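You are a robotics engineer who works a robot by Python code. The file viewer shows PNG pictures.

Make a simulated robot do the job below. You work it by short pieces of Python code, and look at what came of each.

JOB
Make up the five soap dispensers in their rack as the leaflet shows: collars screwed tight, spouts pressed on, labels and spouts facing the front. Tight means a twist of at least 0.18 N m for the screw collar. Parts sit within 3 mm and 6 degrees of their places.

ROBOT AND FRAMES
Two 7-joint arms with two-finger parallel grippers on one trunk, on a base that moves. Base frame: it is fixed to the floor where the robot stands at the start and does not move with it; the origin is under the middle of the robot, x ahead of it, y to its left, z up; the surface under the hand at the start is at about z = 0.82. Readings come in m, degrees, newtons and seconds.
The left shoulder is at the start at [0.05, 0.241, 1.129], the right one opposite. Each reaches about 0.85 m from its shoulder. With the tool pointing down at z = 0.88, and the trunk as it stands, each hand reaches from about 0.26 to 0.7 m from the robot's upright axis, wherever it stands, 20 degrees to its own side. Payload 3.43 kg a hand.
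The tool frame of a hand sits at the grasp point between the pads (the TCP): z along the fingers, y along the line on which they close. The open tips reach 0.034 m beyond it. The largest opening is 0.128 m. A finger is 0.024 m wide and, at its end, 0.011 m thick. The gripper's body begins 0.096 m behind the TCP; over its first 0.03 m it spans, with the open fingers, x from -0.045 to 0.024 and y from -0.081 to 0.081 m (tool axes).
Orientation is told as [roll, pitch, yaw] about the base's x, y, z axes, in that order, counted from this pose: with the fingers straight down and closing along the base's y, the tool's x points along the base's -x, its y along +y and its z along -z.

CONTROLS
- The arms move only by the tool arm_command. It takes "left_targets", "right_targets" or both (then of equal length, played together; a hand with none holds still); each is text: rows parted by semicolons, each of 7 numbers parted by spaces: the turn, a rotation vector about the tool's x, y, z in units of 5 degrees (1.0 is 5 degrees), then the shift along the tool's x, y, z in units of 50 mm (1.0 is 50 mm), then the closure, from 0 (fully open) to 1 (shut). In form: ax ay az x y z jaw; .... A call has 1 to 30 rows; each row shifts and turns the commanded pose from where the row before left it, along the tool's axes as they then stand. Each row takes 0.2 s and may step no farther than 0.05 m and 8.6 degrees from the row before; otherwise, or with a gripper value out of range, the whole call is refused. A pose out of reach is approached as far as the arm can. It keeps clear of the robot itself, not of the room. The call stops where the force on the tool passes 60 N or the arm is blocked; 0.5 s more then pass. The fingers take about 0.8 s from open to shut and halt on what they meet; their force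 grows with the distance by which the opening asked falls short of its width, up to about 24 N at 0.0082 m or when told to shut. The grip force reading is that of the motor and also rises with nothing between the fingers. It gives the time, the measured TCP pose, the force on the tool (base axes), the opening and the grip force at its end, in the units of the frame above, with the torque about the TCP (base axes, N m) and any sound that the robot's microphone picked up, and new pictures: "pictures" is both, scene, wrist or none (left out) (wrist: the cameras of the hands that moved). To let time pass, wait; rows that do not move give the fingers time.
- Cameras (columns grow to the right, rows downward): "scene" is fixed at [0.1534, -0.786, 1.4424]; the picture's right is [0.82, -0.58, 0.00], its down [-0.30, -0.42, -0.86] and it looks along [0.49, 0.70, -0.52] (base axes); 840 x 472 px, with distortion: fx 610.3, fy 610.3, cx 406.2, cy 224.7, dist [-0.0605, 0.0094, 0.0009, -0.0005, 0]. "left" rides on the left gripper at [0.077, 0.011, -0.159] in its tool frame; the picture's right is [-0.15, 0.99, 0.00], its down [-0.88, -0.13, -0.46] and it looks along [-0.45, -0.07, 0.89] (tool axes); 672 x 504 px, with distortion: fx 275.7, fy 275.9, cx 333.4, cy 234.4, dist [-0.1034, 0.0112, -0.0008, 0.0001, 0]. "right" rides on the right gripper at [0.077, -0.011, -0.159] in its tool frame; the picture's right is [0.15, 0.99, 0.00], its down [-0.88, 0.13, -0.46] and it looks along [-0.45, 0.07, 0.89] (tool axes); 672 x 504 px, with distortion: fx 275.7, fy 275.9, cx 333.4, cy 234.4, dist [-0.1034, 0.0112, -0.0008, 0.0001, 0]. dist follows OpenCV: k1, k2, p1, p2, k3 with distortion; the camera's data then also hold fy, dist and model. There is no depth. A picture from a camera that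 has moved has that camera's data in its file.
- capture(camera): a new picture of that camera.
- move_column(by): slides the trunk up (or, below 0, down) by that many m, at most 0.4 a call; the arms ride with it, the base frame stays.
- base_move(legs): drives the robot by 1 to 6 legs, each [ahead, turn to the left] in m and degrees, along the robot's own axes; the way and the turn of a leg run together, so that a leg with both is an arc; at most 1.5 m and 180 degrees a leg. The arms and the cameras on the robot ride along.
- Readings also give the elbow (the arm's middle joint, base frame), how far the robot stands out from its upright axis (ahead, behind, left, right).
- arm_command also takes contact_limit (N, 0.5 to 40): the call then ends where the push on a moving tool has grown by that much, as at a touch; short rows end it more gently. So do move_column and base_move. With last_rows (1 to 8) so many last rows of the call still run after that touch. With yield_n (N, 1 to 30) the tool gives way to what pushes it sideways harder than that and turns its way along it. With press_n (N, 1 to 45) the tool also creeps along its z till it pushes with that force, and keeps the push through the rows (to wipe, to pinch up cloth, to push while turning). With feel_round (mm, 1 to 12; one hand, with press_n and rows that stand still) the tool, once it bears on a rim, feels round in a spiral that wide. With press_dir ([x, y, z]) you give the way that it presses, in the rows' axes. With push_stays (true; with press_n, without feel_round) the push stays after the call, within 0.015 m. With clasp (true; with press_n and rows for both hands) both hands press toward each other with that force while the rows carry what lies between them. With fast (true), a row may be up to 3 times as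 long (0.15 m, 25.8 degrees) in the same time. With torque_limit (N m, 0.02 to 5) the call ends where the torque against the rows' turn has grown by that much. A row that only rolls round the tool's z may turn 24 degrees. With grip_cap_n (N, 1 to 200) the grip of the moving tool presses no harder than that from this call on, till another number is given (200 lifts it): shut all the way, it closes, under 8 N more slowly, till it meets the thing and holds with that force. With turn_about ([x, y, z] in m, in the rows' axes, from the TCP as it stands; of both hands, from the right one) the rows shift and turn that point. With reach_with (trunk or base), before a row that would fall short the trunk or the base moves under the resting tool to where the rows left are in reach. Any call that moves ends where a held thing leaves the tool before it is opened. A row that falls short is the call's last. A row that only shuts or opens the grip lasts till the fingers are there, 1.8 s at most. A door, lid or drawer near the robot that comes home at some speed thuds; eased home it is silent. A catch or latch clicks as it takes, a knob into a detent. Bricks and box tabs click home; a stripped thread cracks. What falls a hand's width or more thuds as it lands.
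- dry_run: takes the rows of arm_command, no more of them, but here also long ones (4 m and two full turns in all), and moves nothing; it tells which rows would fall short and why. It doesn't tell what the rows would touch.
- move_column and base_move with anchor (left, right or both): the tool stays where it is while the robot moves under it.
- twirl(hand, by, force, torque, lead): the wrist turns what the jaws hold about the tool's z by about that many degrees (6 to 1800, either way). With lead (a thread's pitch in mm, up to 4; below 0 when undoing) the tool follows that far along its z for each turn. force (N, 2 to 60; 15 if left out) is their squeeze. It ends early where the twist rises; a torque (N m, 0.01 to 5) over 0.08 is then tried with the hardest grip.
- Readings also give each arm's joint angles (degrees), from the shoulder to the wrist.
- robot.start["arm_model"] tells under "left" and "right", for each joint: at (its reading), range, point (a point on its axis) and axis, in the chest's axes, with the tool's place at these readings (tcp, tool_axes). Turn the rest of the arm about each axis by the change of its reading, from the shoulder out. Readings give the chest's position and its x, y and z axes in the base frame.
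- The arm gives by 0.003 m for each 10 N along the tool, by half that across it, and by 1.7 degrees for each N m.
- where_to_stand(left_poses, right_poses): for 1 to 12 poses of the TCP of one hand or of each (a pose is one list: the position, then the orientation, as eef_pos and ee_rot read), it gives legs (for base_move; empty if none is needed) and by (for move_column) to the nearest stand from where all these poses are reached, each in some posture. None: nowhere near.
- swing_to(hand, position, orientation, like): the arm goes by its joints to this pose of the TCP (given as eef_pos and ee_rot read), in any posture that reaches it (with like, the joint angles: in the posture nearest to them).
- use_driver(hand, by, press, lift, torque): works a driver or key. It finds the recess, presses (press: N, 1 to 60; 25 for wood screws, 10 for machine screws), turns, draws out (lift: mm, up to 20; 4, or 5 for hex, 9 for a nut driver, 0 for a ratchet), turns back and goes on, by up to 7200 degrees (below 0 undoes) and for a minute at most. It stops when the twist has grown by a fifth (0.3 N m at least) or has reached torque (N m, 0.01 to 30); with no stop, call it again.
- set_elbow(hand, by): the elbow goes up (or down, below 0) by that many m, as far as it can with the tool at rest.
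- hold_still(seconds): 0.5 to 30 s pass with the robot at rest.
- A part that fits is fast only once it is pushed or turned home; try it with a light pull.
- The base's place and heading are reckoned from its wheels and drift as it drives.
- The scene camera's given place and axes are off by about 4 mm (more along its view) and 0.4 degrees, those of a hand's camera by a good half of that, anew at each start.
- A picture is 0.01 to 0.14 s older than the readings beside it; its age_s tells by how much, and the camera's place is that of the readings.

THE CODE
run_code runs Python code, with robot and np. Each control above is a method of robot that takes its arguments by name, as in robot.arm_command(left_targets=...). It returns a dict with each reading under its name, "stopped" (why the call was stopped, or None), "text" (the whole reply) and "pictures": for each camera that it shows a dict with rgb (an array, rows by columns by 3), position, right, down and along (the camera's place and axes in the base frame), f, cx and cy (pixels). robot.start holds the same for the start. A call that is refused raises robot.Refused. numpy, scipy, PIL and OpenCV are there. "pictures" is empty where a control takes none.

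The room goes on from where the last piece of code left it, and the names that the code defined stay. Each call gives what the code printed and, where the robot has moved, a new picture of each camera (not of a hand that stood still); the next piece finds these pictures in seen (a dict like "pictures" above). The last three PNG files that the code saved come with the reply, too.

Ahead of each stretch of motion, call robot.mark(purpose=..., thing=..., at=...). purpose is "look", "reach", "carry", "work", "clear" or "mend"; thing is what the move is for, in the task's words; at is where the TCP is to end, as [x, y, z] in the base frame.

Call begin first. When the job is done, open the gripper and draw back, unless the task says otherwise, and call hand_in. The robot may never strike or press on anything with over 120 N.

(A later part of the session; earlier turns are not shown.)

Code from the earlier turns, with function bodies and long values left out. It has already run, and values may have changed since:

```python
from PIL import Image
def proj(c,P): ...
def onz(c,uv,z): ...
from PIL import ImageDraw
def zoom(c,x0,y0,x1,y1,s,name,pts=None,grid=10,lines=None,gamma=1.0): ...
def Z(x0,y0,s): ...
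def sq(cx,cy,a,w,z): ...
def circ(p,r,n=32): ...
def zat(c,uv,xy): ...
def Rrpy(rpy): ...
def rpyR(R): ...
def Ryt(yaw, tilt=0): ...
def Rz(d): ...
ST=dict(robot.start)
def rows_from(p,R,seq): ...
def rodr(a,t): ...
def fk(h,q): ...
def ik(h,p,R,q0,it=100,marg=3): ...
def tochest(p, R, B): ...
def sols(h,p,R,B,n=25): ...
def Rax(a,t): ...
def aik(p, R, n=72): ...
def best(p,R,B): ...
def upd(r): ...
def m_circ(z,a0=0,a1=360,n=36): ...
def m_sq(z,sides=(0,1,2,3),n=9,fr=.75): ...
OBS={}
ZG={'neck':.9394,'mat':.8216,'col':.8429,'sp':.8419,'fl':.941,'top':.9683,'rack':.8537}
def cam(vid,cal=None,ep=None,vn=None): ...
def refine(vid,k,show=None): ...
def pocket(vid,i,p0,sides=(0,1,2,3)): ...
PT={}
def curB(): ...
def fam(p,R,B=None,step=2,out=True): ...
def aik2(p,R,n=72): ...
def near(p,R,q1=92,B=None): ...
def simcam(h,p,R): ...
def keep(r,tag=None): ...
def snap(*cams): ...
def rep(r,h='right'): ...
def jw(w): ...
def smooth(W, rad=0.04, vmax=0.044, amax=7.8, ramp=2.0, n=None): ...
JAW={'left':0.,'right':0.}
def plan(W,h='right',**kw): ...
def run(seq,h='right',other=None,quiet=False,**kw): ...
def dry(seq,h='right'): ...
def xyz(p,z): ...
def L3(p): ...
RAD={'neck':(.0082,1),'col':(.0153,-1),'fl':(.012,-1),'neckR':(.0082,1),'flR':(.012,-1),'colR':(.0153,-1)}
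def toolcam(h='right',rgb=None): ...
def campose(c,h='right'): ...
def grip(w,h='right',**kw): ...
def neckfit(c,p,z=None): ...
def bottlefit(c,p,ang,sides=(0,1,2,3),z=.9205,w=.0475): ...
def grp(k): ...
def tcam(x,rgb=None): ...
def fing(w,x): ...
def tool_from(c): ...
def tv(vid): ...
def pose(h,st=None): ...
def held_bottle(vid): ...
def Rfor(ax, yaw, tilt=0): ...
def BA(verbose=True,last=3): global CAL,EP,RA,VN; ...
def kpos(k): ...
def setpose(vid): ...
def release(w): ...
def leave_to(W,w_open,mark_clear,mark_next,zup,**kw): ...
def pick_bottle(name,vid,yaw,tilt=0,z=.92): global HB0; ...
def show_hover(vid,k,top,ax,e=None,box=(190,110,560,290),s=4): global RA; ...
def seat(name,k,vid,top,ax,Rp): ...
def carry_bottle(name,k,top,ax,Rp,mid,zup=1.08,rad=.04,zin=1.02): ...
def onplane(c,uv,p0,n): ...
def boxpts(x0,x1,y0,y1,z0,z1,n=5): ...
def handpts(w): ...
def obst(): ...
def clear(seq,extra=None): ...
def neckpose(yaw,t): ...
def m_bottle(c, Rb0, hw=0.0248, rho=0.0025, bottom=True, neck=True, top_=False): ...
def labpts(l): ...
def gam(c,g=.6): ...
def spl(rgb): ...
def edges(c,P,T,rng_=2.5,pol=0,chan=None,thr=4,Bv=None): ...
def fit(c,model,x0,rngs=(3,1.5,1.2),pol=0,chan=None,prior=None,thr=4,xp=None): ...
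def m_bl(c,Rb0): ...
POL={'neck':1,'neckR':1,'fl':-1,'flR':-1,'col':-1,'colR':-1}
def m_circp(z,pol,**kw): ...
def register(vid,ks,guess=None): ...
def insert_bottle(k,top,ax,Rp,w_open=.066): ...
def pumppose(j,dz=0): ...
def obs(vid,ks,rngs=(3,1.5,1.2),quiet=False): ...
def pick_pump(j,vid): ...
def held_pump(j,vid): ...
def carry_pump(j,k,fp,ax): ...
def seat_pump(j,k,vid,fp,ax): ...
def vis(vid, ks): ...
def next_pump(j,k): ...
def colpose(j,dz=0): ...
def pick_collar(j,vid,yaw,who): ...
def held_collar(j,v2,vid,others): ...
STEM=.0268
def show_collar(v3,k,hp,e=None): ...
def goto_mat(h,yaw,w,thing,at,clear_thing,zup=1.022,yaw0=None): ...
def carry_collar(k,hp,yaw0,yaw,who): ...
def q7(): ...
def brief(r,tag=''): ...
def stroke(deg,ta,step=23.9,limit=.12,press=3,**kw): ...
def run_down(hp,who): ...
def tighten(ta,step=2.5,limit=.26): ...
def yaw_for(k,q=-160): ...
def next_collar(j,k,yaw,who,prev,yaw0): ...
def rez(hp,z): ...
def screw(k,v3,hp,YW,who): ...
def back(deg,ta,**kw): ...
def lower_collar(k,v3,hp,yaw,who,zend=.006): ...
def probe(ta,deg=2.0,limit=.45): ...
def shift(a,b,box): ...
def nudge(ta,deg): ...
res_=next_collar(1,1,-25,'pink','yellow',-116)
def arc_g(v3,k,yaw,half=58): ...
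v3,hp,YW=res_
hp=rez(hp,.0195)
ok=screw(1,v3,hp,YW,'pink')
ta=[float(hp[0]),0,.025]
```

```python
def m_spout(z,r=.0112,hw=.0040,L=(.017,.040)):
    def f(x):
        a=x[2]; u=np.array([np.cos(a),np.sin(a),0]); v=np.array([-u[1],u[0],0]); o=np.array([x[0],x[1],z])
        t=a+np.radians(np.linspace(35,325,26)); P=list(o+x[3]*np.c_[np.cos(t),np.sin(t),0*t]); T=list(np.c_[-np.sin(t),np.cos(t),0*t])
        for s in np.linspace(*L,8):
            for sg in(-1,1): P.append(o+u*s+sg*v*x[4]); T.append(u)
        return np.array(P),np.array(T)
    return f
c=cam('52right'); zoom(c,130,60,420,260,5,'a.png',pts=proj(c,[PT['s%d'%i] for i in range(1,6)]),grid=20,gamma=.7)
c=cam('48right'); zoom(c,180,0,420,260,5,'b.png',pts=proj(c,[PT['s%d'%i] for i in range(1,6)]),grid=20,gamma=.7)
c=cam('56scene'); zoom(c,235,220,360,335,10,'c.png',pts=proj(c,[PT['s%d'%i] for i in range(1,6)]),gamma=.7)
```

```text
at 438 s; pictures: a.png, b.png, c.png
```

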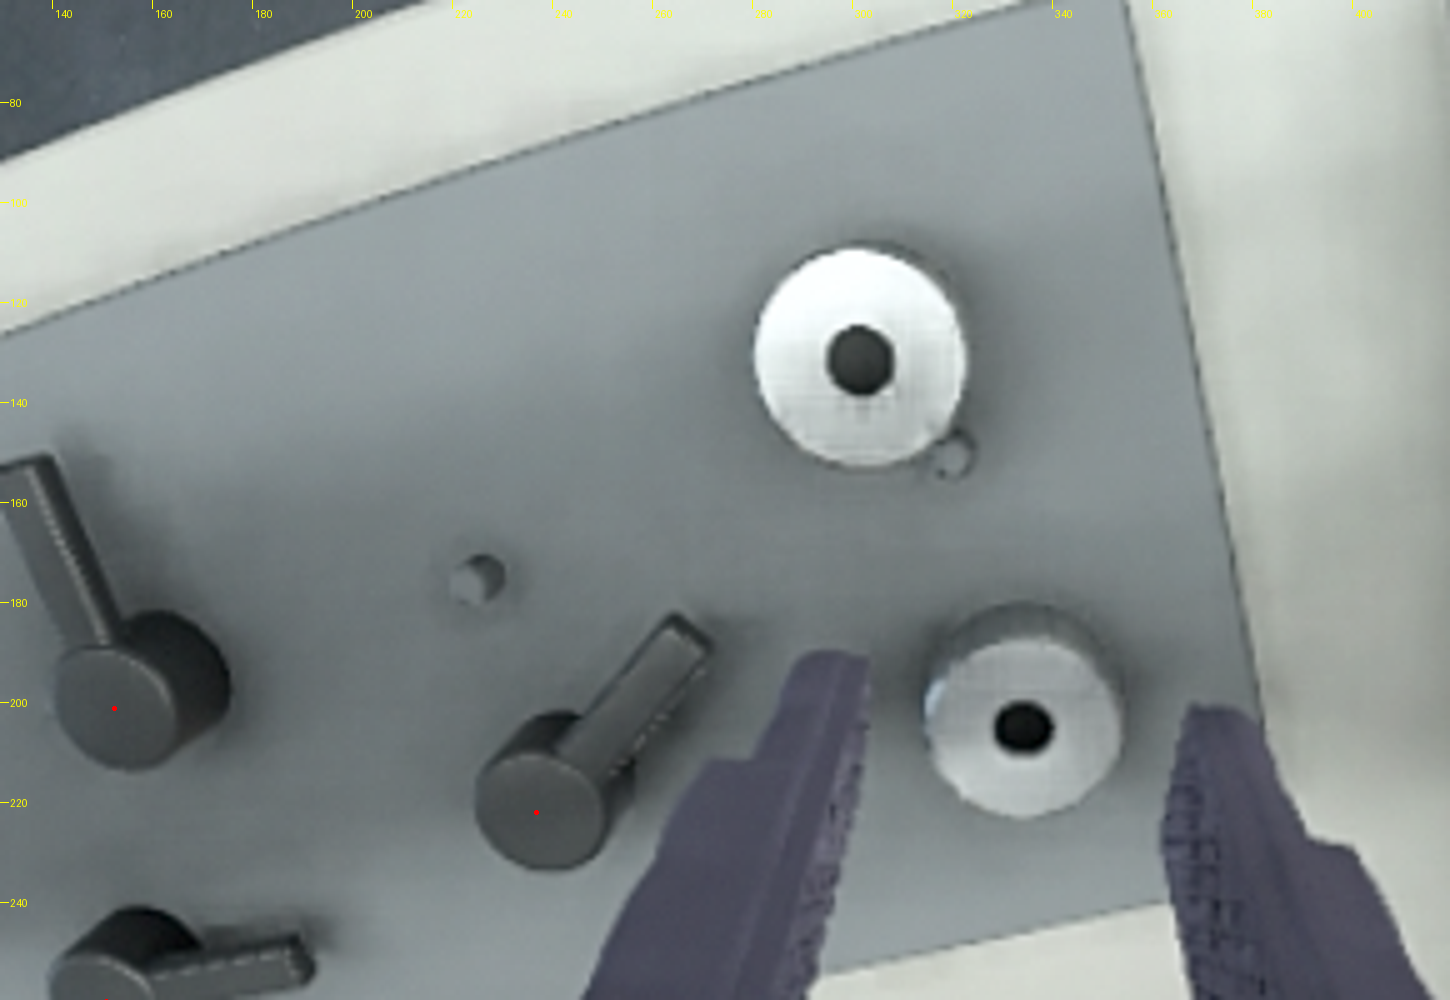

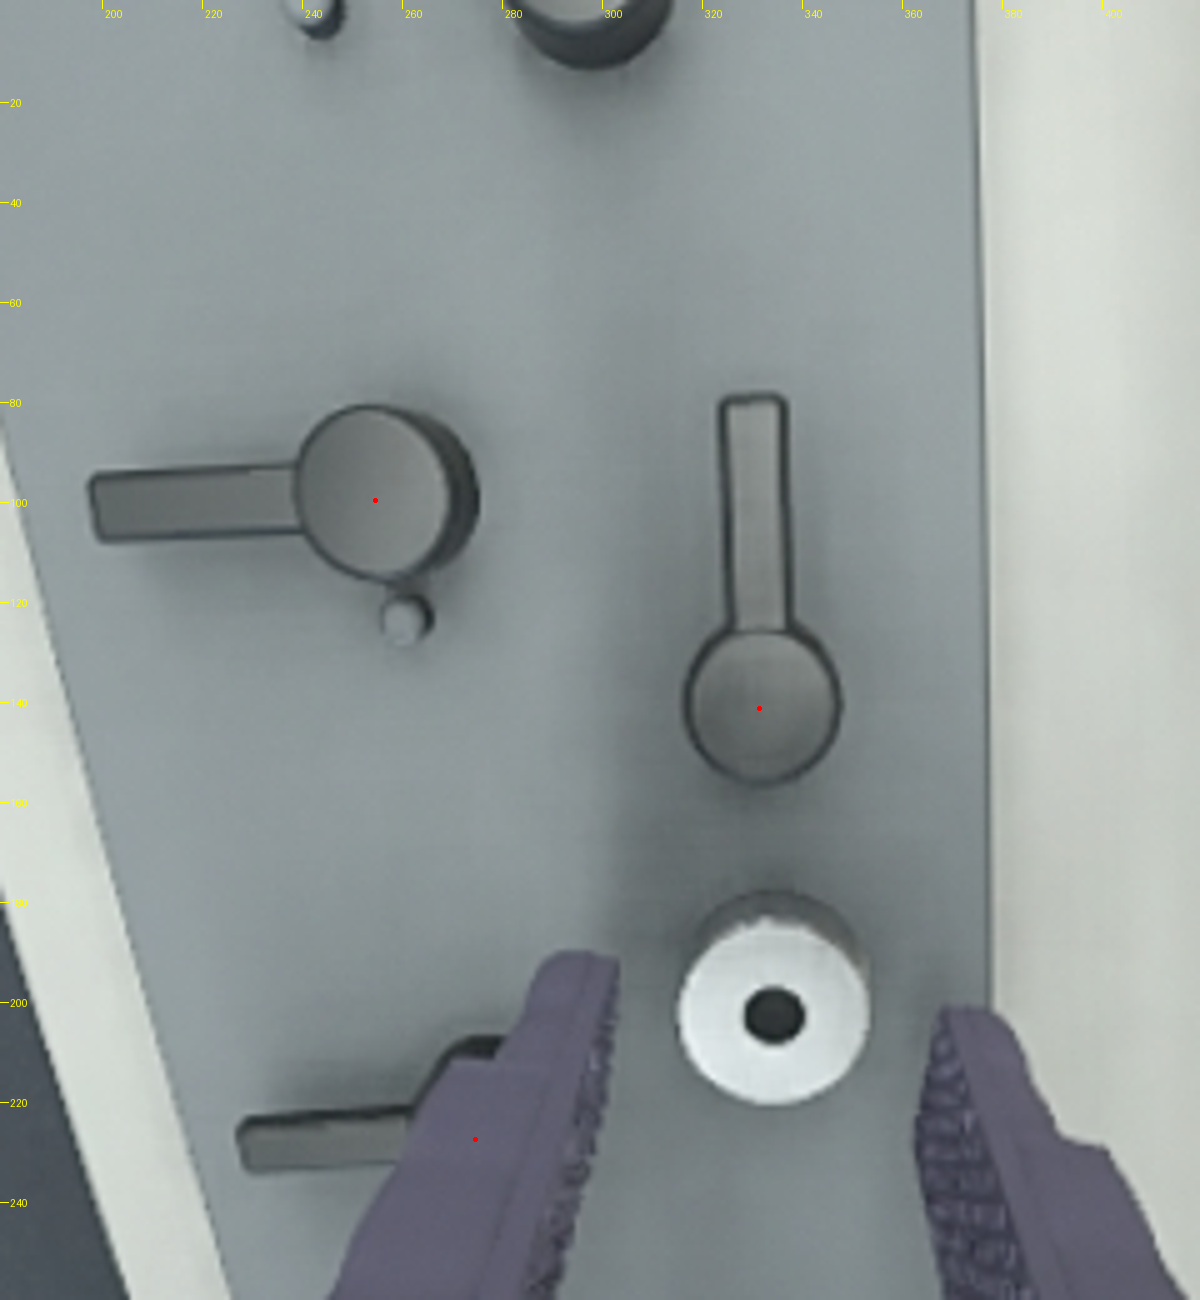

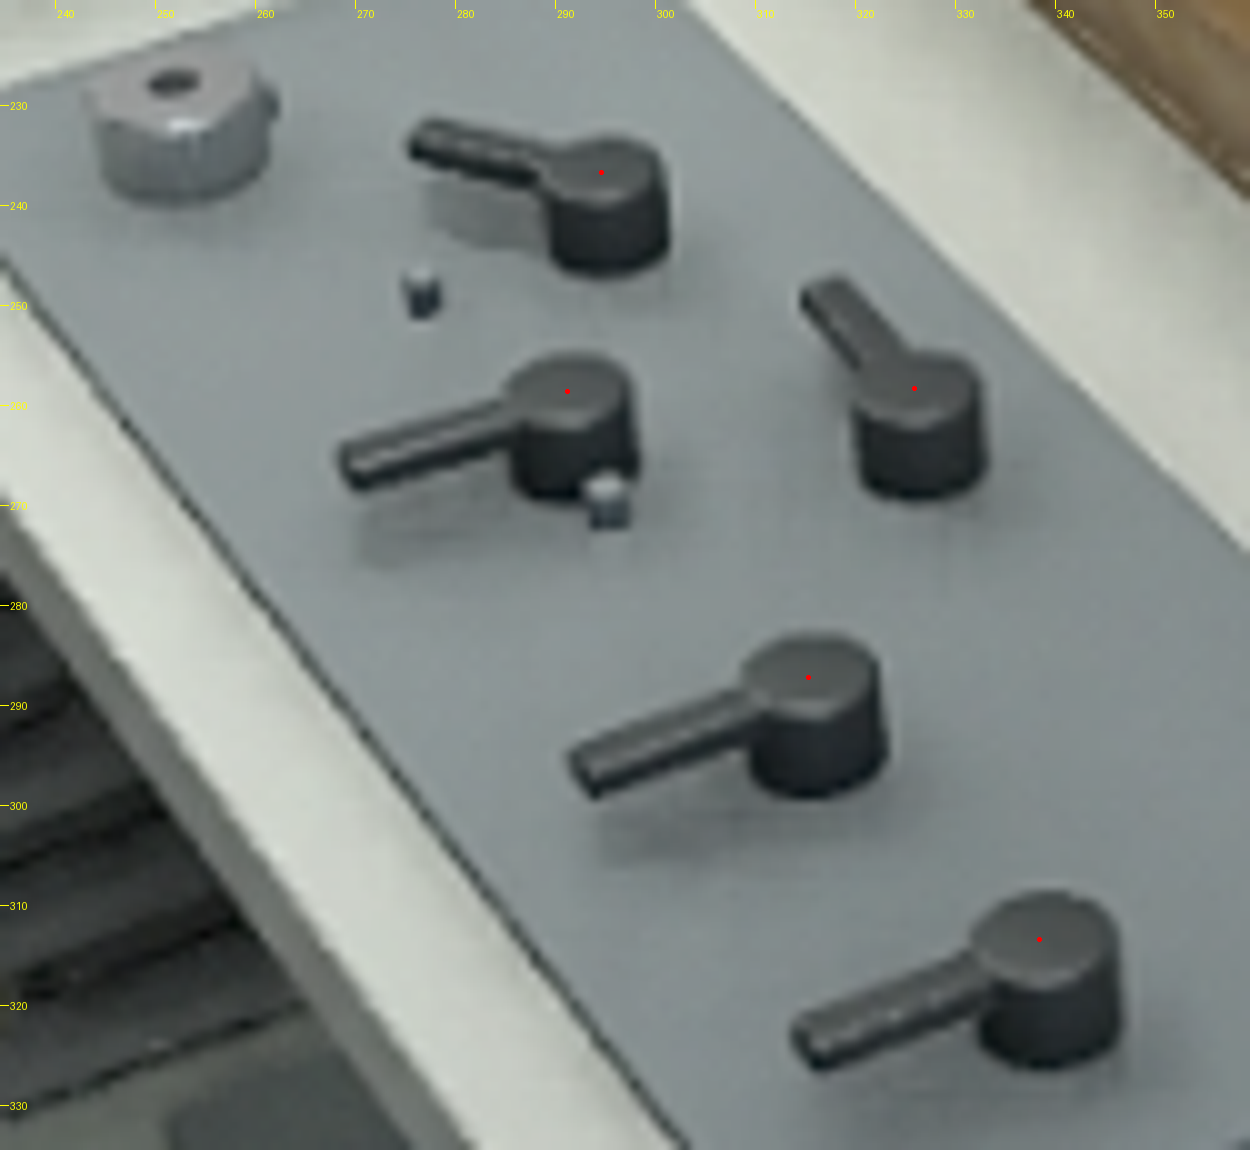

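```python
a=Z(130,60,5); b=Z(180,0,5); cc=Z(235,220,10); SA={}
for k,v,tip in[(1,'52right',a(690,637)),(3,'48right',b(752,400)),(2,'48right',b(93,508)),(4,'56scene',cc(583,765)),(5,'56scene',cc(806,1035))]:
    c=cam(v); t=onz(c,tip,ZG['sp']-.0015); d=t-PT['s%d'%k]; SA[k]=np.degrees(np.arctan2(d[1],d[0]))%360; print(k,round(SA[k],1),np.linalg.norm(d[:2]).round(4))
c=cam('56scene'); pg=onz(cam('48right'),b(403,623),.830); print('peg',pg,zat(c,cc(607,483),pg))
ZG['colR']=ZG['flR']+.0035; ZG['topR']=ZG['flR']+STEM
for k in range(1,6): PT['d%d'%k]=xyz(PT['n%d'%k],ZG['colR']); PT['u%d'%k]=xyz(PT['n%d'%k],ZG['topR'])
i=snap('right','scene','left'); print(i)
def tiles(items,s=10,h=26,name='a.png',cols=4,g=.8):
    ims=[]
    for v,k in items:
        c=cam(v); u_=proj(c,(PT['d%d'%k]+PT['u%d'%k])/2)[0].astype(int)
        zoom(c,u_[0]-h,u_[1]-h,u_[0]+h,u_[1]+h,s,'/tmp/t.png',grid=0,lines=[proj(c,circ(PT['d%d'%k],.0152)),proj(c,circ(PT['u%d'%k],.0037))],gamma=g); im=Image.open('/tmp/t.png').copy(); ImageDraw.Draw(im).text((3,3),'%s %d'%(v,k),fill=(255,255,0)); ims.append(im)
    W=Image.new('RGB',(2*h*s*cols,2*h*s*(-(-len(ims)//cols))))
    for j,im in enumerate(ims): W.paste(im,(j%cols*2*h*s,j//cols*2*h*s))
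    W.save(name)
tiles([('45right',5),('50right',5),('50right',4),('54right',4),('54right',3),('59right',3),('59right',2),('%dright'%i,1)],s=6,h=30)
```

```text
1 119.5 0.0417
3 84.7 0.0415
2 172.7 0.0419
4 176.8 0.0404
5 176.3 0.0399
peg [0.5052 0.0399 0.83  ] (np.float64(0.8329920273152148), np.float64(0.0004843725803320953))
60
at 438 s; pictures: t.png, a.png
```

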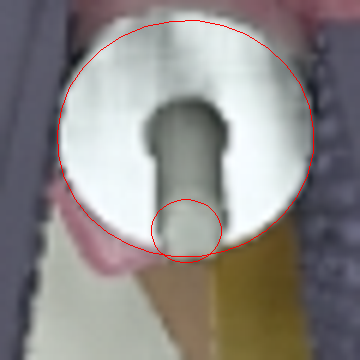

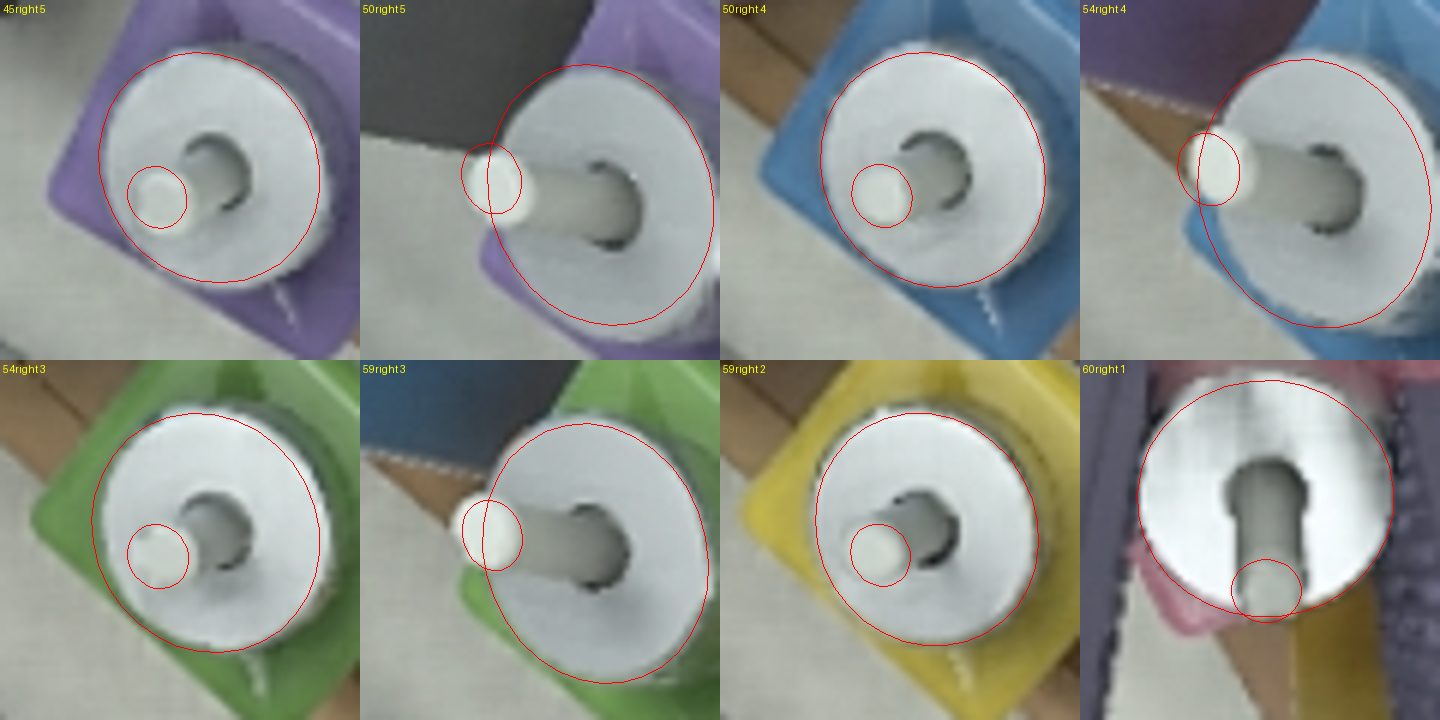

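```python
RAD['colR']=(.0152,0); POL['colR']=0
for v,ks in[('45right',['d5']),('50right',['d5','d4']),('54right',['d4','d3']),('59right',['d3','d2']),('60scene',['d5','d4','d3','d2'])]: obs(v,ks)
BA(last=2)
for k in range(1,6): print(PT['d%d'%k],PT['n%d'%k])
def sppose(j,dz=0,tip=.003): return xyz(PT['s%d'%j],ZG['mat']+tip+.034+dz)
p,R=pose('right'); robot.mark(purpose='clear',thing='collar of the pink bottle',at=L3(xyz(p,1.022))); grip(.046)
YS=SA[1]-180
vid=goto_mat(sppose(1,.031),YS,.040,'spout for the pink bottle',sppose(1),'',yaw0=-127)
c=cam(vid); zoom(c,280,110,400,250,7,'a.png',pts=proj(c,[PT['s1']]),gamma=.6)
```

```text
45right d5 [0.2 1. ] m0.18
50right d5 BAD r15.6 m0.28 | d4 [-0.3  0.2] m0.15
54right d4 [-1.6  0.9] m0.19 | d3 [-1.2  0.7] m0.08
59right d3 [-0.5 -0.8] m0.10 | d2 [-0.1 -0.7] m0.08
60scene d5 BAD r13.0 m0.27 | d4 [-2.6 -2.4] m0.24 | d3 [-1.8 -1.8] m0.24 | d2 [-1.7 -1.3] m0.21
rms 0.48 {'col': 0.8428, 'colR': 0.9493, 'fl': 0.9407, 'flR': 0.9472, 'mat': 0.8226, 'neck': 0.9402, 'neckR': 0.9461, 'rack': 0.8546, 'sp': 0.8419, 'top': 0.9675} cal [-0.01 -0.06  0.1 ] [-0.21 -1.2  -1.41]
  57right [-0.03  0.02 -0.01] [-0.32 -0.6  -0.05]
  59right [0.06 0.02 0.07] [-0.27  1.36  0.03]
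[0.7015 0.1961 0.9507] [0.7015 0.196  0.9461]
[0.6983 0.1157 0.9493] [0.6984 0.1146 0.9461]
[0.6955 0.0328 0.9493] [0.696  0.0324 0.9461]
[ 0.6922 -0.0494  0.9493] [ 0.693  -0.0494  0.9461]
[ 0.6894 -0.1309  0.9493] [ 0.6888 -0.1317  0.9461]
t 439.0 stop: None pos [0.6996, 0.1959, 0.9698] [-0.1, 0.3, -127.8] F [0.3, -0.8, 0.0] T [0.03, -0.03, 0.01] w 0.046 0.0 q [90.6, 7.6, -87.2, 49.6, -91.4, 92.3, 4.0] cz 1.1869
   >> right joints allow a turn about the tool's z of: [160.0, -170.0]
   >> stops so far: 1, the hardest at 62 N
12 every row is in reach
t 441.9 stop: None pos [0.5447, 0.1184, 0.8909] [-0.1, 0.2, -60.6] F [-0.1, 0.8, -0.7] T [0.02, 0.03, 0.0] w 0.0402 0.1 q [81.6, 32.6, -91.0, 104.5, -98.0, 86.4, -32.9] cz 1.1869
   >> right joints allow a turn about the tool's z of: [210.0, -140.0]
   >> stops so far: 1, the hardest at 62 N
at 442 s; pictures: scene, right, a.png
```

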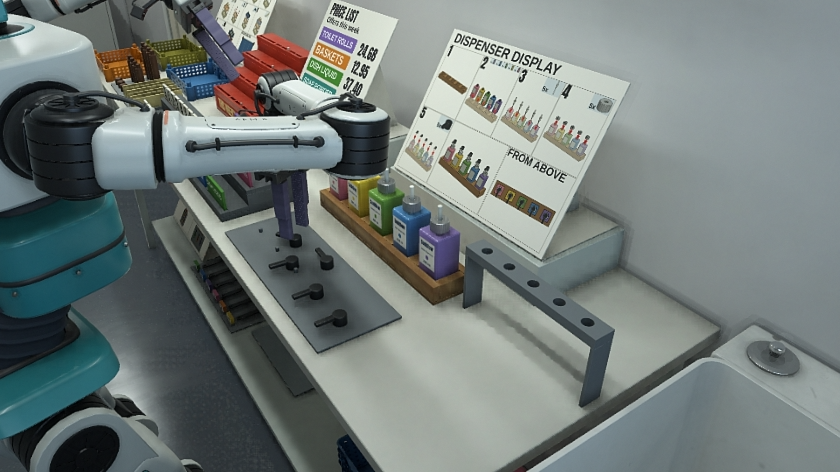

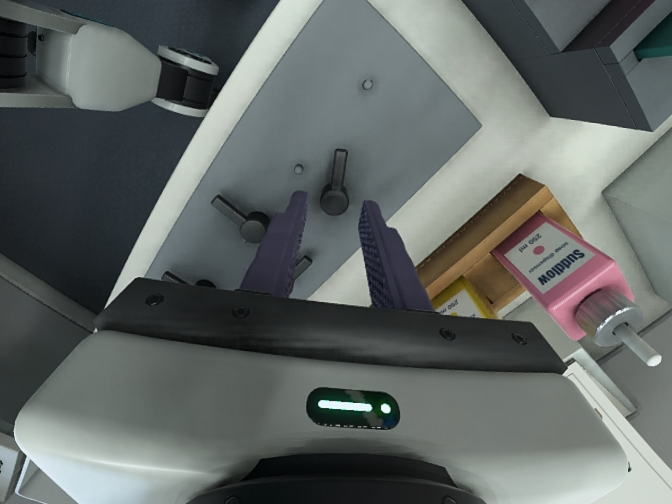

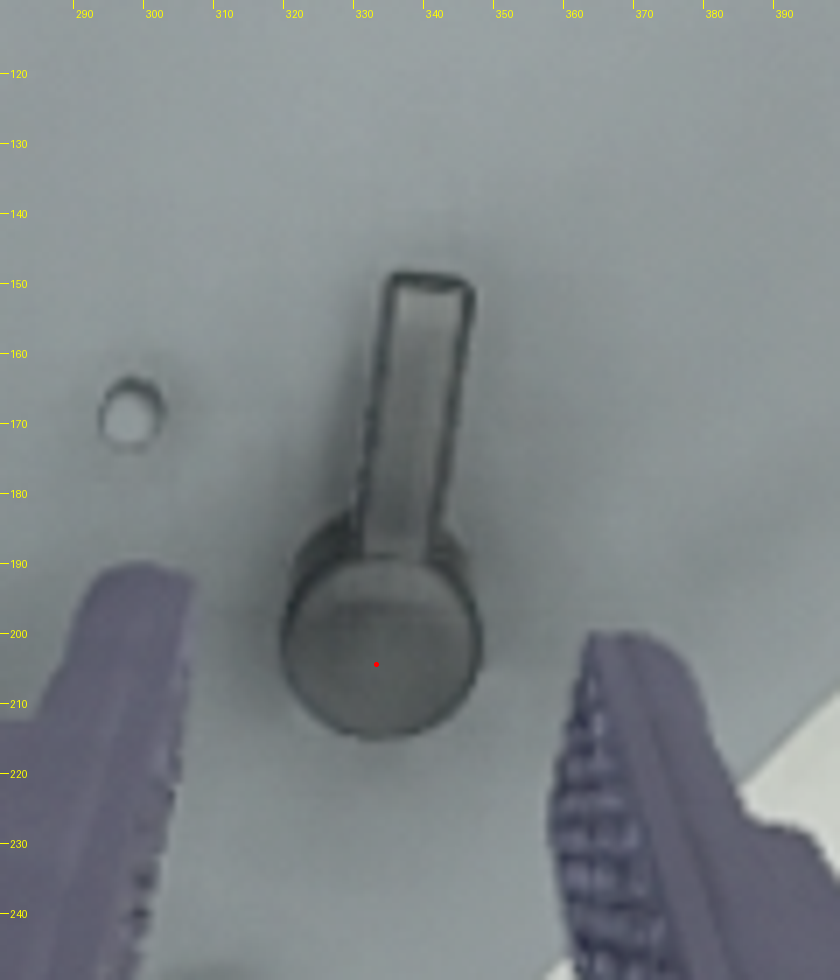

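```python
for k in range(2,6): OBS.pop(('60scene','d%d'%k),None)
BA(verbose=False); print(ZG['colR'],ZG['flR'])
def m_spout(z,a0=95,a1=265,L=(.019,.039),end=True):
    def f(x):
        a=x[2]; u=np.array([np.cos(a),np.sin(a),0]); v=np.array([-u[1],u[0],0]); o=np.array([x[0],x[1],z])
        t=a+np.radians(np.linspace(a0,a1,22)); rad=np.c_[np.cos(t),np.sin(t),0*t]; P=list(o+x[3]*rad); T=list(np.c_[-np.sin(t),np.cos(t),0*t]); Bv=list(rad)
        for s in np.linspace(*L,9):
            for sg in(-1,1): P.append(o+u*s+sg*v*x[4]+[0,0,-.002]); T.append(u); Bv.append(sg*v)
        if end:
            for s in np.linspace(-.0025,.0025,5): P.append(o+u*x[5]+v*s+[0,0,-.002]); T.append(v); Bv.append(u)
        return np.array(P),np.array(T),np.array(Bv)
    return f
SPD=[.0119,.0048,.0432]
def fit_spout(c,p,ang,z,tight=False,**kw):
    x,m,e=fit(c,m_spout(z,**kw),[p[0],p[1],np.radians(ang)]+SPD,rngs=(3.5,2,1.2),prior=[.003,.003,.1]+([.00003]*3 if tight else [.001,.001,.002]),thr=2.5)
    print('spout',x[:2],round(np.degrees(x[2]),1),(x[3:]*1000).round(2),round(m,2),len(e)); return x,e
x,e=fit_spout(gam(cam(vid)),PT['s1'],SA[1],ZG['sp']); SPD=list(x[3:])
def pick_spout(j,vid,x,who,tip=.003):
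    setpose(vid); g=xyz(x,ZG['mat']+tip+.034); yaw=np.degrees(x[2])-180
    robot.mark(purpose='reach',thing='spout for the %s bottle'%who,at=L3(g))
    r=run(plan([(g,Ryt(yaw),jw(.036))],vmax=.008,ramp=1),contact_limit=6,quiet=True); brief(r,'down')
    if r['stopped']: return None
    r=upd(robot.arm_command(right_targets='0 0 0 0 0 0 1',pictures='none',grip_cap_n=200)); JAW['right']=1.; brief(r,'grip')
    v2='%dright'%snap('right'); c=gam(cam(v2)); pp,RR=tool_from(c)
    zt=.5*(pp[2]+ST['right_eef_pos'][2]); zt=.6*zt+.4*g[2]; z=ZG['sp']+(pp[2]-zt)
    xs,e=fit_spout(c,pp,np.degrees(x[2]),z,tight=True,a0=125,a1=235,L=(.024,.039))
    sp=RR.T@(np.array([xs[0],xs[1],z])-pp); ns=RR.T@np.array([np.cos(xs[2]),np.sin(xs[2]),0]); da=np.degrees(np.arctan2(-ns[1],ns[0]))
    print('held top centre mm',(sp*1000).round(2),'nozzle off',round(da,1),'tool',pp,rpyR(RR))
    zoom(cam(v2),285,140,385,250,8,'a.png',pts=e,gamma=.6)
    return sp,da,yaw,v2
HS=pick_spout(1,vid,x,'pink')
```

```text
0.9519217272781212 0.9472455175405962
spout [0.5454 0.122 ] 120.5 [11.83  5.01 42.2 ] 0.07 45
down t 444.1 q7 -33.8 pos [0.5435, 0.1225, 0.8606] [-0.1, -0.3, -59.5] F [-0.3, -0.4, 0.3] T [0.01, 0.05, 0.0] w 0.0371 0.0 | stopped in row 5 (right hand): the force on the tool changed by as much as was asked; the
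at 444 s; pictures: scene, right
```

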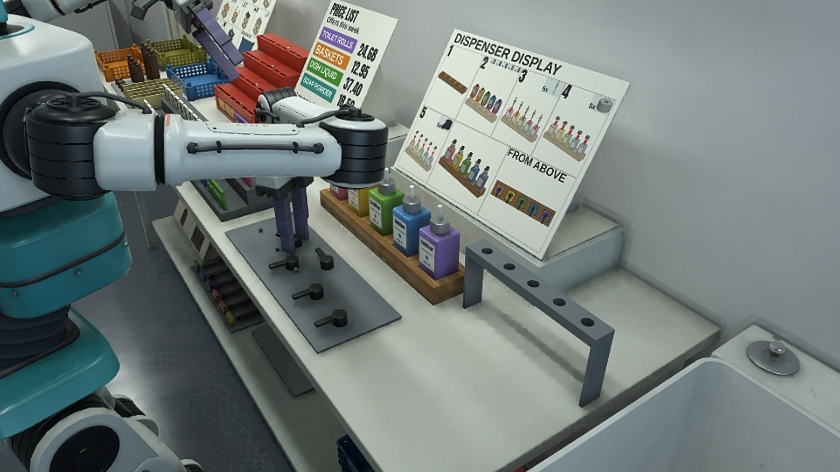

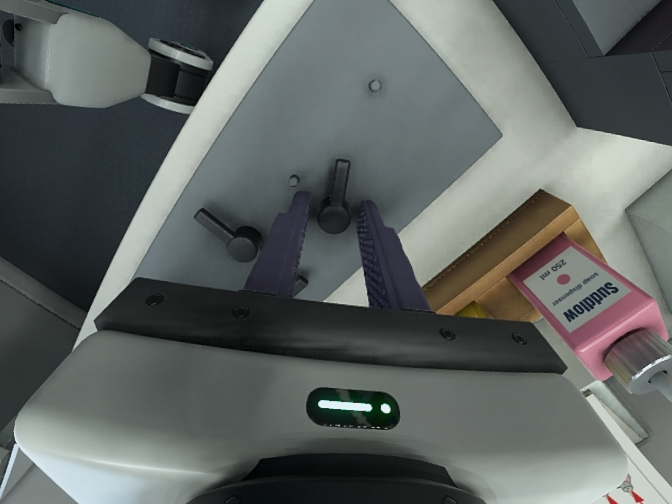

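```python
def colgrip(k): return xyz(PT['d%d'%k],.9745)
p,R=pose('right'); g=colgrip(3); JAW['right']=jw(.037)
s=plan([(xyz(p,.93),R,jw(.046)),([.63,.06,1.03],R,None),(xyz(g,1.03),R,None),(g+[0,0,.012],R,None)],rad=[.03,.04,.02],vmax=.036); d=dry(s); print(len(s),d)
robot.mark(purpose='mend',thing='collar of the green bottle: check that it is tight',at=L3(g))
r=run(s,quiet=True); brief(r)
vid='%dright'%snap('right'); c=cam(vid)
def rim(c,k,yaw,z=None):
    z=z or ZG['colR']; x,m,e=fit(c,m_circp(z,0,a0=yaw+35,a1=yaw+325,n=36),[*PT['d%d'%k][:2],.0152],rngs=(3.5,2,1.2),prior=[.003,.003,.0001]); print('rim',k,((x[:2]-PT['d%d'%k][:2])*1000).round(1),m); return xyz(x,z),e
D,e=rim(c,3,-60); print('to go mm',((D-pose('right')[0])*1000).round(1))
zoom(c,285,160,385,260,8,'a.png',pts=e,gamma=.7)
```

```text
11 every row is in reach
 t 446.7 q7 -65.7 pos [0.6929, 0.0312, 0.9866] [0.0, -0.3, -59.5] F [0.0, -0.1, 0.5] T [-0.04, -0.03, -0.03] w 0.0455 0.1 | 
rim 3 [0.  0.6] 0.3862409362524952
to go mm [  0.9   2.  -34.3]
at 447 s; pictures: scene, right, a.png
```

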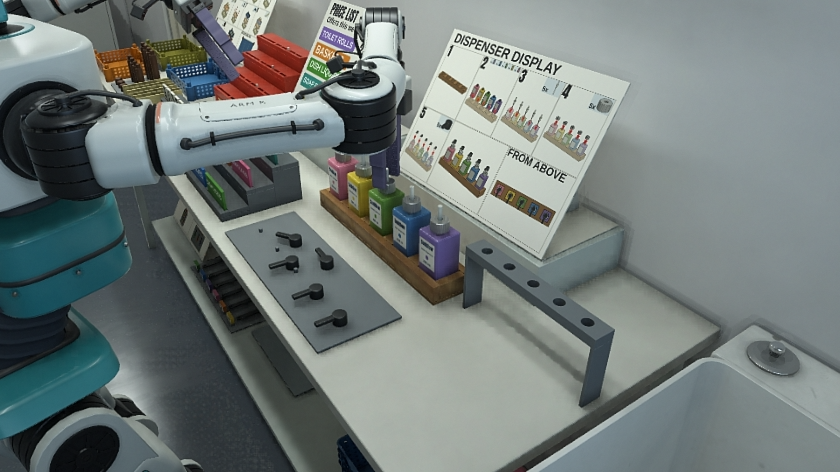

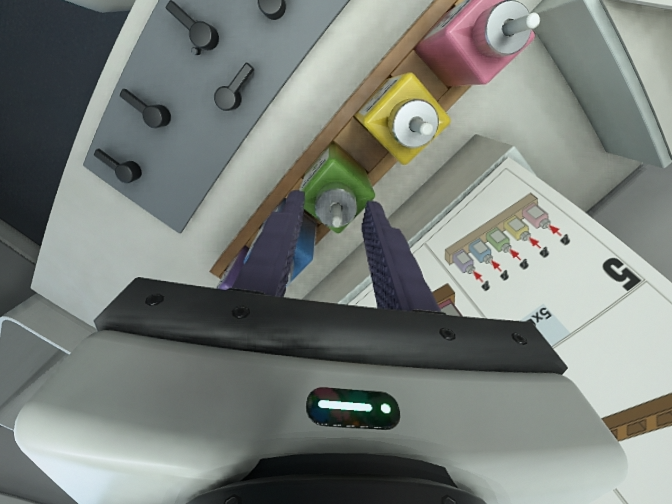

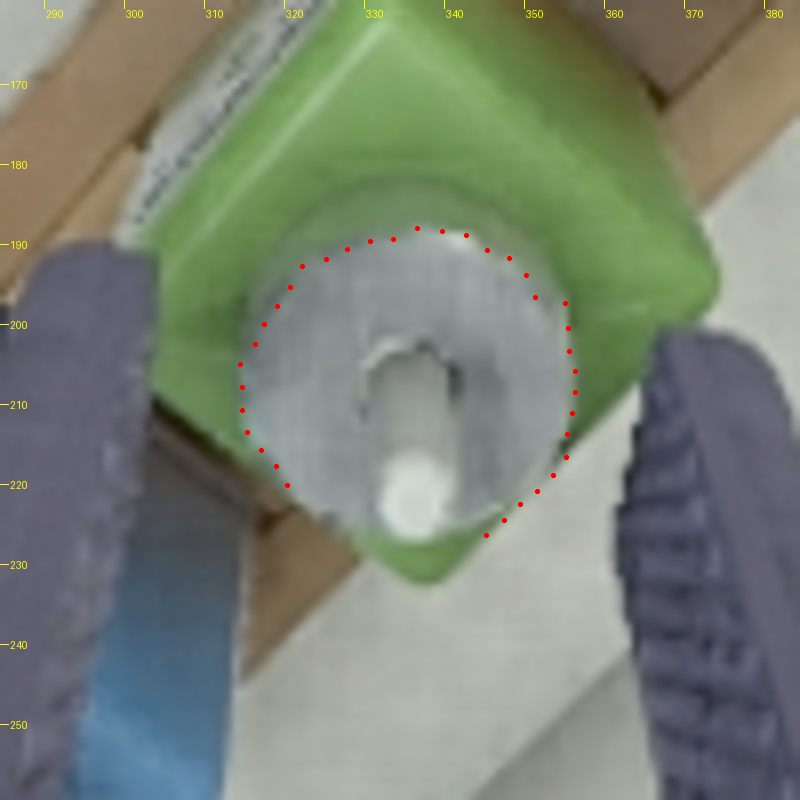

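```python
import inspect
print(pose('right'))
print(D, vid, JAW, ta)
```

```text
(array([0.6943, 0.0314, 0.9862]), array([[-0.5077,  0.8615,  0.0017],
       [ 0.8615,  0.5077, -0.0033],
       [-0.0037, -0.0002, -1.    ]]))
[0.6952 0.0334 0.9519] 62right {'left': np.float64(0.0), 'right': np.float64(0.640625)} [-0.0002921535627349592, 0, 0.025]
at 447 s; pictures: none, as the robot has not moved
```

```python
g=xyz(D,.9745)
g[:2]=.7*g[:2]+.3*pose('right')[0][:2]
robot.mark(purpose='mend',thing='collar of the green bottle: check that it is tight',at=L3(g))
r=run(plan([(g,Ryt(-60),JAW['right'])],vmax=.008,ramp=1),contact_limit=6,quiet=True); brief(r,'down')
if not r['stopped']:
    r=upd(robot.arm_command(right_targets='0 0 0 0 0 0 1',pictures='none',grip_cap_n=200)); JAW['right']=1.; brief(r,'grip')
```

```text
down t 447.7 q7 -65.1 pos [0.6927, 0.0326, 0.9742] [0.0, -0.4, -60.1] F [0.9, -0.3, 0.6] T [-0.01, 0.02, 0.01] w 0.0455 0.2 | 
grip t 448.8 q7 -65.1 pos [0.6927, 0.0326, 0.9743] [0.0, -0.4, -60.1] F [0.6, -0.6, 0.5] T [-0.02, -0.04, 0.0] w 0.0312 24.4 |
at 449 s; pictures: scene, right
```

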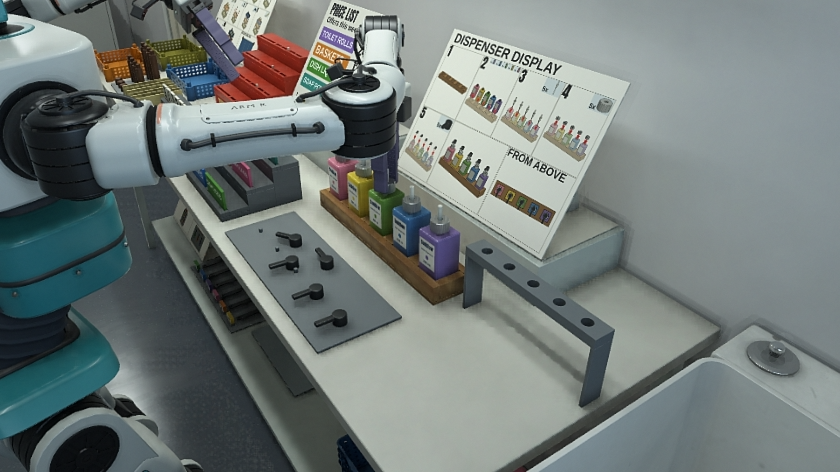

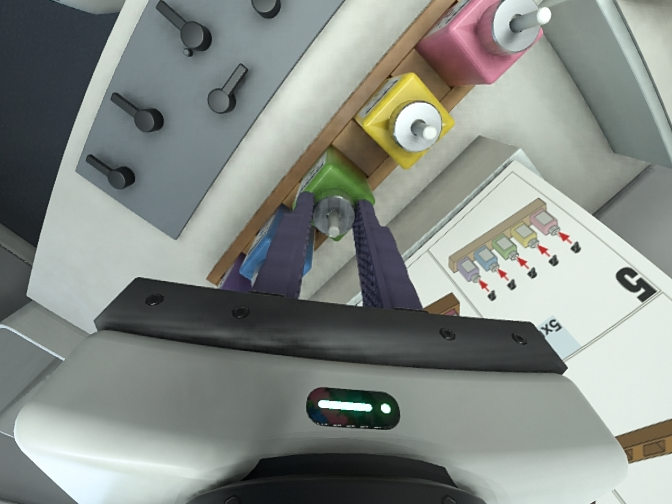

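```python
ta=[0,0,.025]
r=tighten(ta)
print(r['text'][-900:])
```

```text
tight  t 455.6 q7 -1.5 pos [0.6927, 0.0329, 0.9741] [0.2, 0.0, -123.6] F [-1.0, 0.2, -0.6] T [0.0, 0.01, 0.01] w 0.0292 19.8 | stopped in row 28 (right hand): the torque grew by the amount asked; the commanded pose is
   turned 63.599999999999994
_width: 0.128
left_gripper_force: 0.0
left_joint angles: [91.6, 54.8, -73.8, 91.4, -67.4, 74.2, -163.6]
left_elbow: [0.2188, 0.6525, 1.1987]
right_eef_pos: [0.6927, 0.0329, 0.9741]
right_ee_rot: [0.2, 0.0, -123.6]
right_wrist_force: [-1.0, 0.2, -0.6]
right_ft_torque: [0.0, 0.01, 0.01]
right_grip_width: 0.0292
right_gripper_force: 19.8
right_joint angles: [89.3, 36.8, -84.8, 77.6, -91.8, 94.6, -1.5]
right_elbow: [0.5037, -0.1995, 1.1863]
right joints allow a turn about the tool's z of: [170.0, -170.0]
trunk travel left (down, up): [-0.36, 0.041]
robot x, y, heading: [0.1032, 0.1217, 14.4]
stands out: [0.622, 0.28, 0.551, 0.476]
chest position: [0.103, 0.1231, 1.1894]
chest axes: [[0.9692, 0.2462, 0.0], [-0.2462, 0.9692, 0.0], [0.0, 0.0, 1.0]]
stops so far: 1, the hardest at 62 N
stopped in row 28 (right hand): the torque grew by the amount asked; the commanded pose is now the measured one
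at 456 s; pictures: scene, right
```

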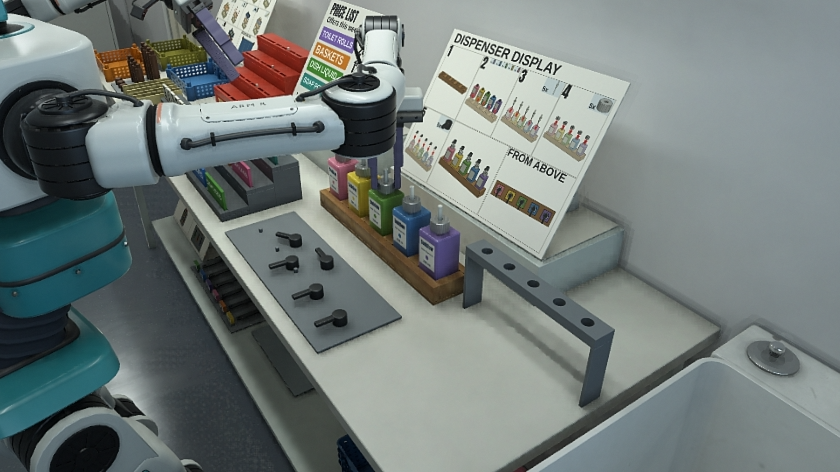

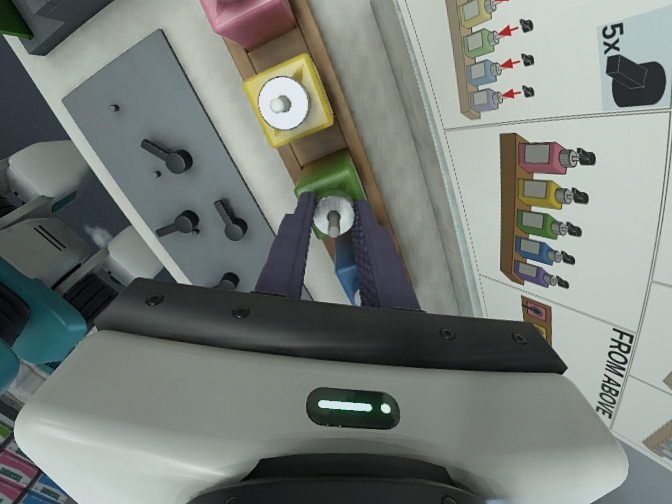

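```python
for d in (1.5,0.8,0.7,0.7,0.7):
    t=nudge(ta,d)
    if abs(t)>=.22 or ST['stopped']: break
```

```text
nudge 1.5 t 456.1 q7 -0.3 yaw -124.8 Tz 0.07 F [1.1, -0.2, 0.9] w 0.0292 None
nudge 0.8 t 456.6 q7 0.3 yaw -125.4 Tz 0.2 F [0.5, 0.2, 0.1] w 0.0292 None
nudge 0.7 t 457.1 q7 0.6 yaw -125.7 Tz 0.37 F [0.0, -0.5, 0.4] w 0.0292 None
at 457 s; pictures: scene
```

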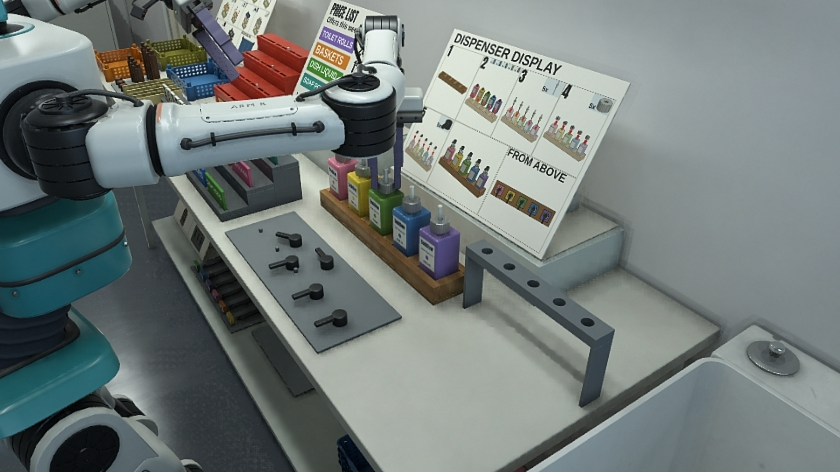

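```python
print({k:PT['d%d'%k].round(4) for k in range(1,6)})
OFFC=np.array([0.6927,0.0327,0])-xyz(PT['d3'],0)
print(OFFC)
def hop(k,who,prev,yaw0):
    p,R=pose('right'); tgt=colgrip(k)+OFFC
    robot.mark(purpose='clear',thing='collar of the %s bottle'%prev,at=L3(xyz(p,1.022)))
    r=upd(robot.arm_command(right_targets='0 0 0 0 0 0 %.4f'%jw(.046),pictures='none')); JAW['right']=jw(.046); brief(r,'open')
    robot.mark(purpose='mend',thing='collar of the %s bottle: check that it is tight'%who,at=L3(tgt))
    p,R=pose('right'); Y=lambda f:Ryt(yaw0+(-60-yaw0)*f)
    s=plan([(xyz(p,1.026),Y(.2)),(xyz(tgt,1.026),Y(.85)),(xyz(tgt,.9875),Y(1))],rad=[.012,.012],vmax=.03,amax=8.3); d=dry(s); print(len(s),d)
    if not d.startswith('every'): return None
    r=run(s,quiet=True); brief(r,'hover'); return '%dright'%snap('right')
vid=hop(4,'blue','green',-125.7)
c=cam(vid); print(tool_from(c)[0])
D,e=rim(gam(c),4,-60); print(D-tool_from(c)[0])
zoom(c,285,150,385,250,8,'a.png',pts=e,gamma=.7)
```

```text
{1: array([0.7015, 0.1961, 0.9507]), 2: array([0.6981, 0.1147, 0.9519]), 3: array([0.6952, 0.0328, 0.9519]), 4: array([ 0.6919, -0.0487,  0.9519]), 5: array([ 0.6886, -0.1305,  0.9519])}
[-0.0025 -0.0001  0.    ]
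open t 457.6 q7 1.0 pos [0.693, 0.033, 0.9741] [0.2, -0.1, -126.2] F [0.5, 0.4, -0.7] T [-0.01, 0.02, 0.02] w 0.0464 0.0 | 
10 every row is in reach
hover t 460.1 q7 -71.2 pos [0.6868, -0.05, 0.9875] [0.3, -0.1, -60.0] F [-0.9, 0.3, 0.4] T [0.02, 0.02, -0.02] w 0.0464 0.0 | 
[ 0.6875 -0.0503  0.9892]
rim 4 [-0.7 -0.6] 0.3161223858883766
[ 0.0038  0.001  -0.0373]
at 460 s; pictures: scene, right, a.png
```

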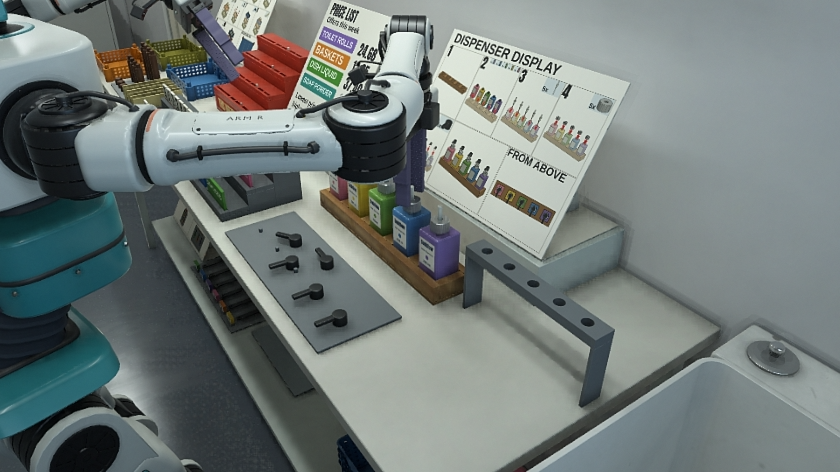

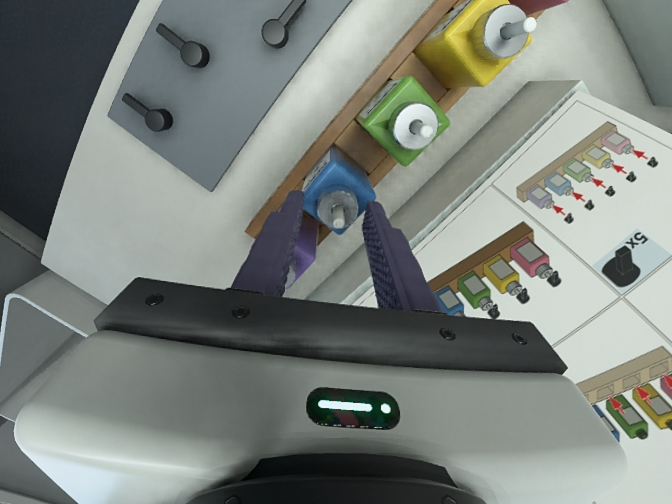

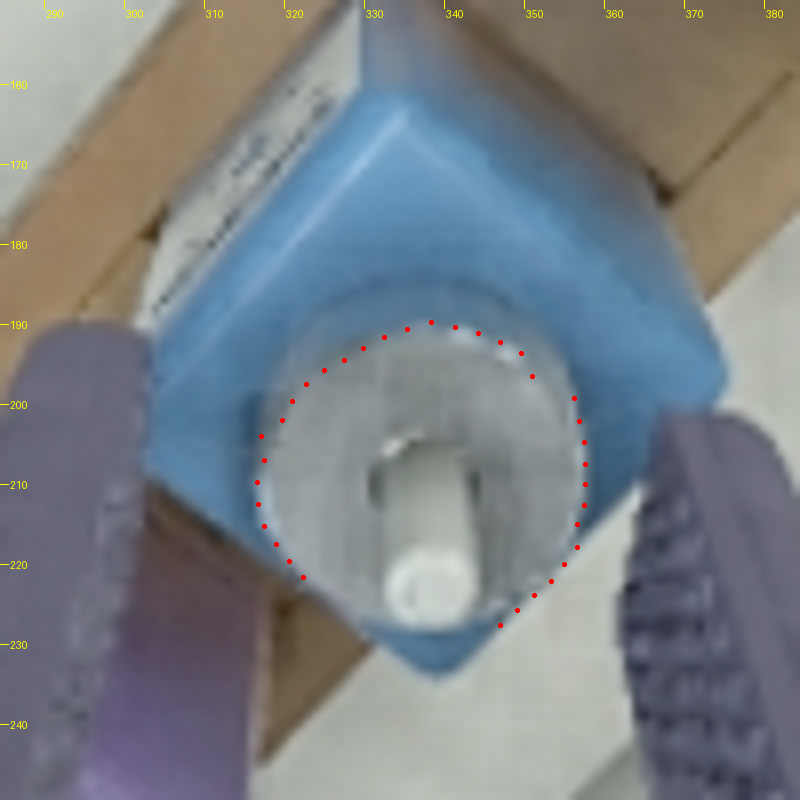

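```python
def regrip(D,c):
    d=D-tool_from(c)[0]; g=xyz(pose('right')[0]+.85*d,.9745)
    r=run(plan([(g,Ryt(-60),JAW['right'])],vmax=.008,ramp=1),contact_limit=6,quiet=True); brief(r,'down')
    if r['stopped']: return False
    r=upd(robot.arm_command(right_targets='0 0 0 0 0 0 1',pictures='none',grip_cap_n=200)); JAW['right']=1.; brief(r,'grip')
    return np.linalg.norm(r['right_wrist_force'])<6 and .027<r['right_grip_width']<.033
if regrip(D,c):
    r=tighten(ta)
```

```text
down t 461.2 q7 -71.8 pos [0.6895, -0.0499, 0.9741] [-0.2, 0.0, -60.2] F [0.3, -0.2, -0.2] T [-0.02, -0.03, -0.01] w 0.0464 0.0 | 
grip t 462.0 q7 -71.7 pos [0.6896, -0.0499, 0.9741] [-0.1, 0.0, -60.2] F [-0.6, 0.1, -0.1] T [0.02, 0.04, -0.01] w 0.0296 24.2 | 
tight  t 463.2 q7 -69.6 pos [0.6898, -0.0498, 0.9742] [-0.3, 0.0, -62.3] F [0.1, -0.2, 0.1] T [0.03, -0.02, -0.04] w 0.0296 23.7 | stopped in row 4 (right hand): the torque grew by the amount asked; the commanded pose is 
   turned 2.1000000000000085
at 463 s; pictures: scene, right
```

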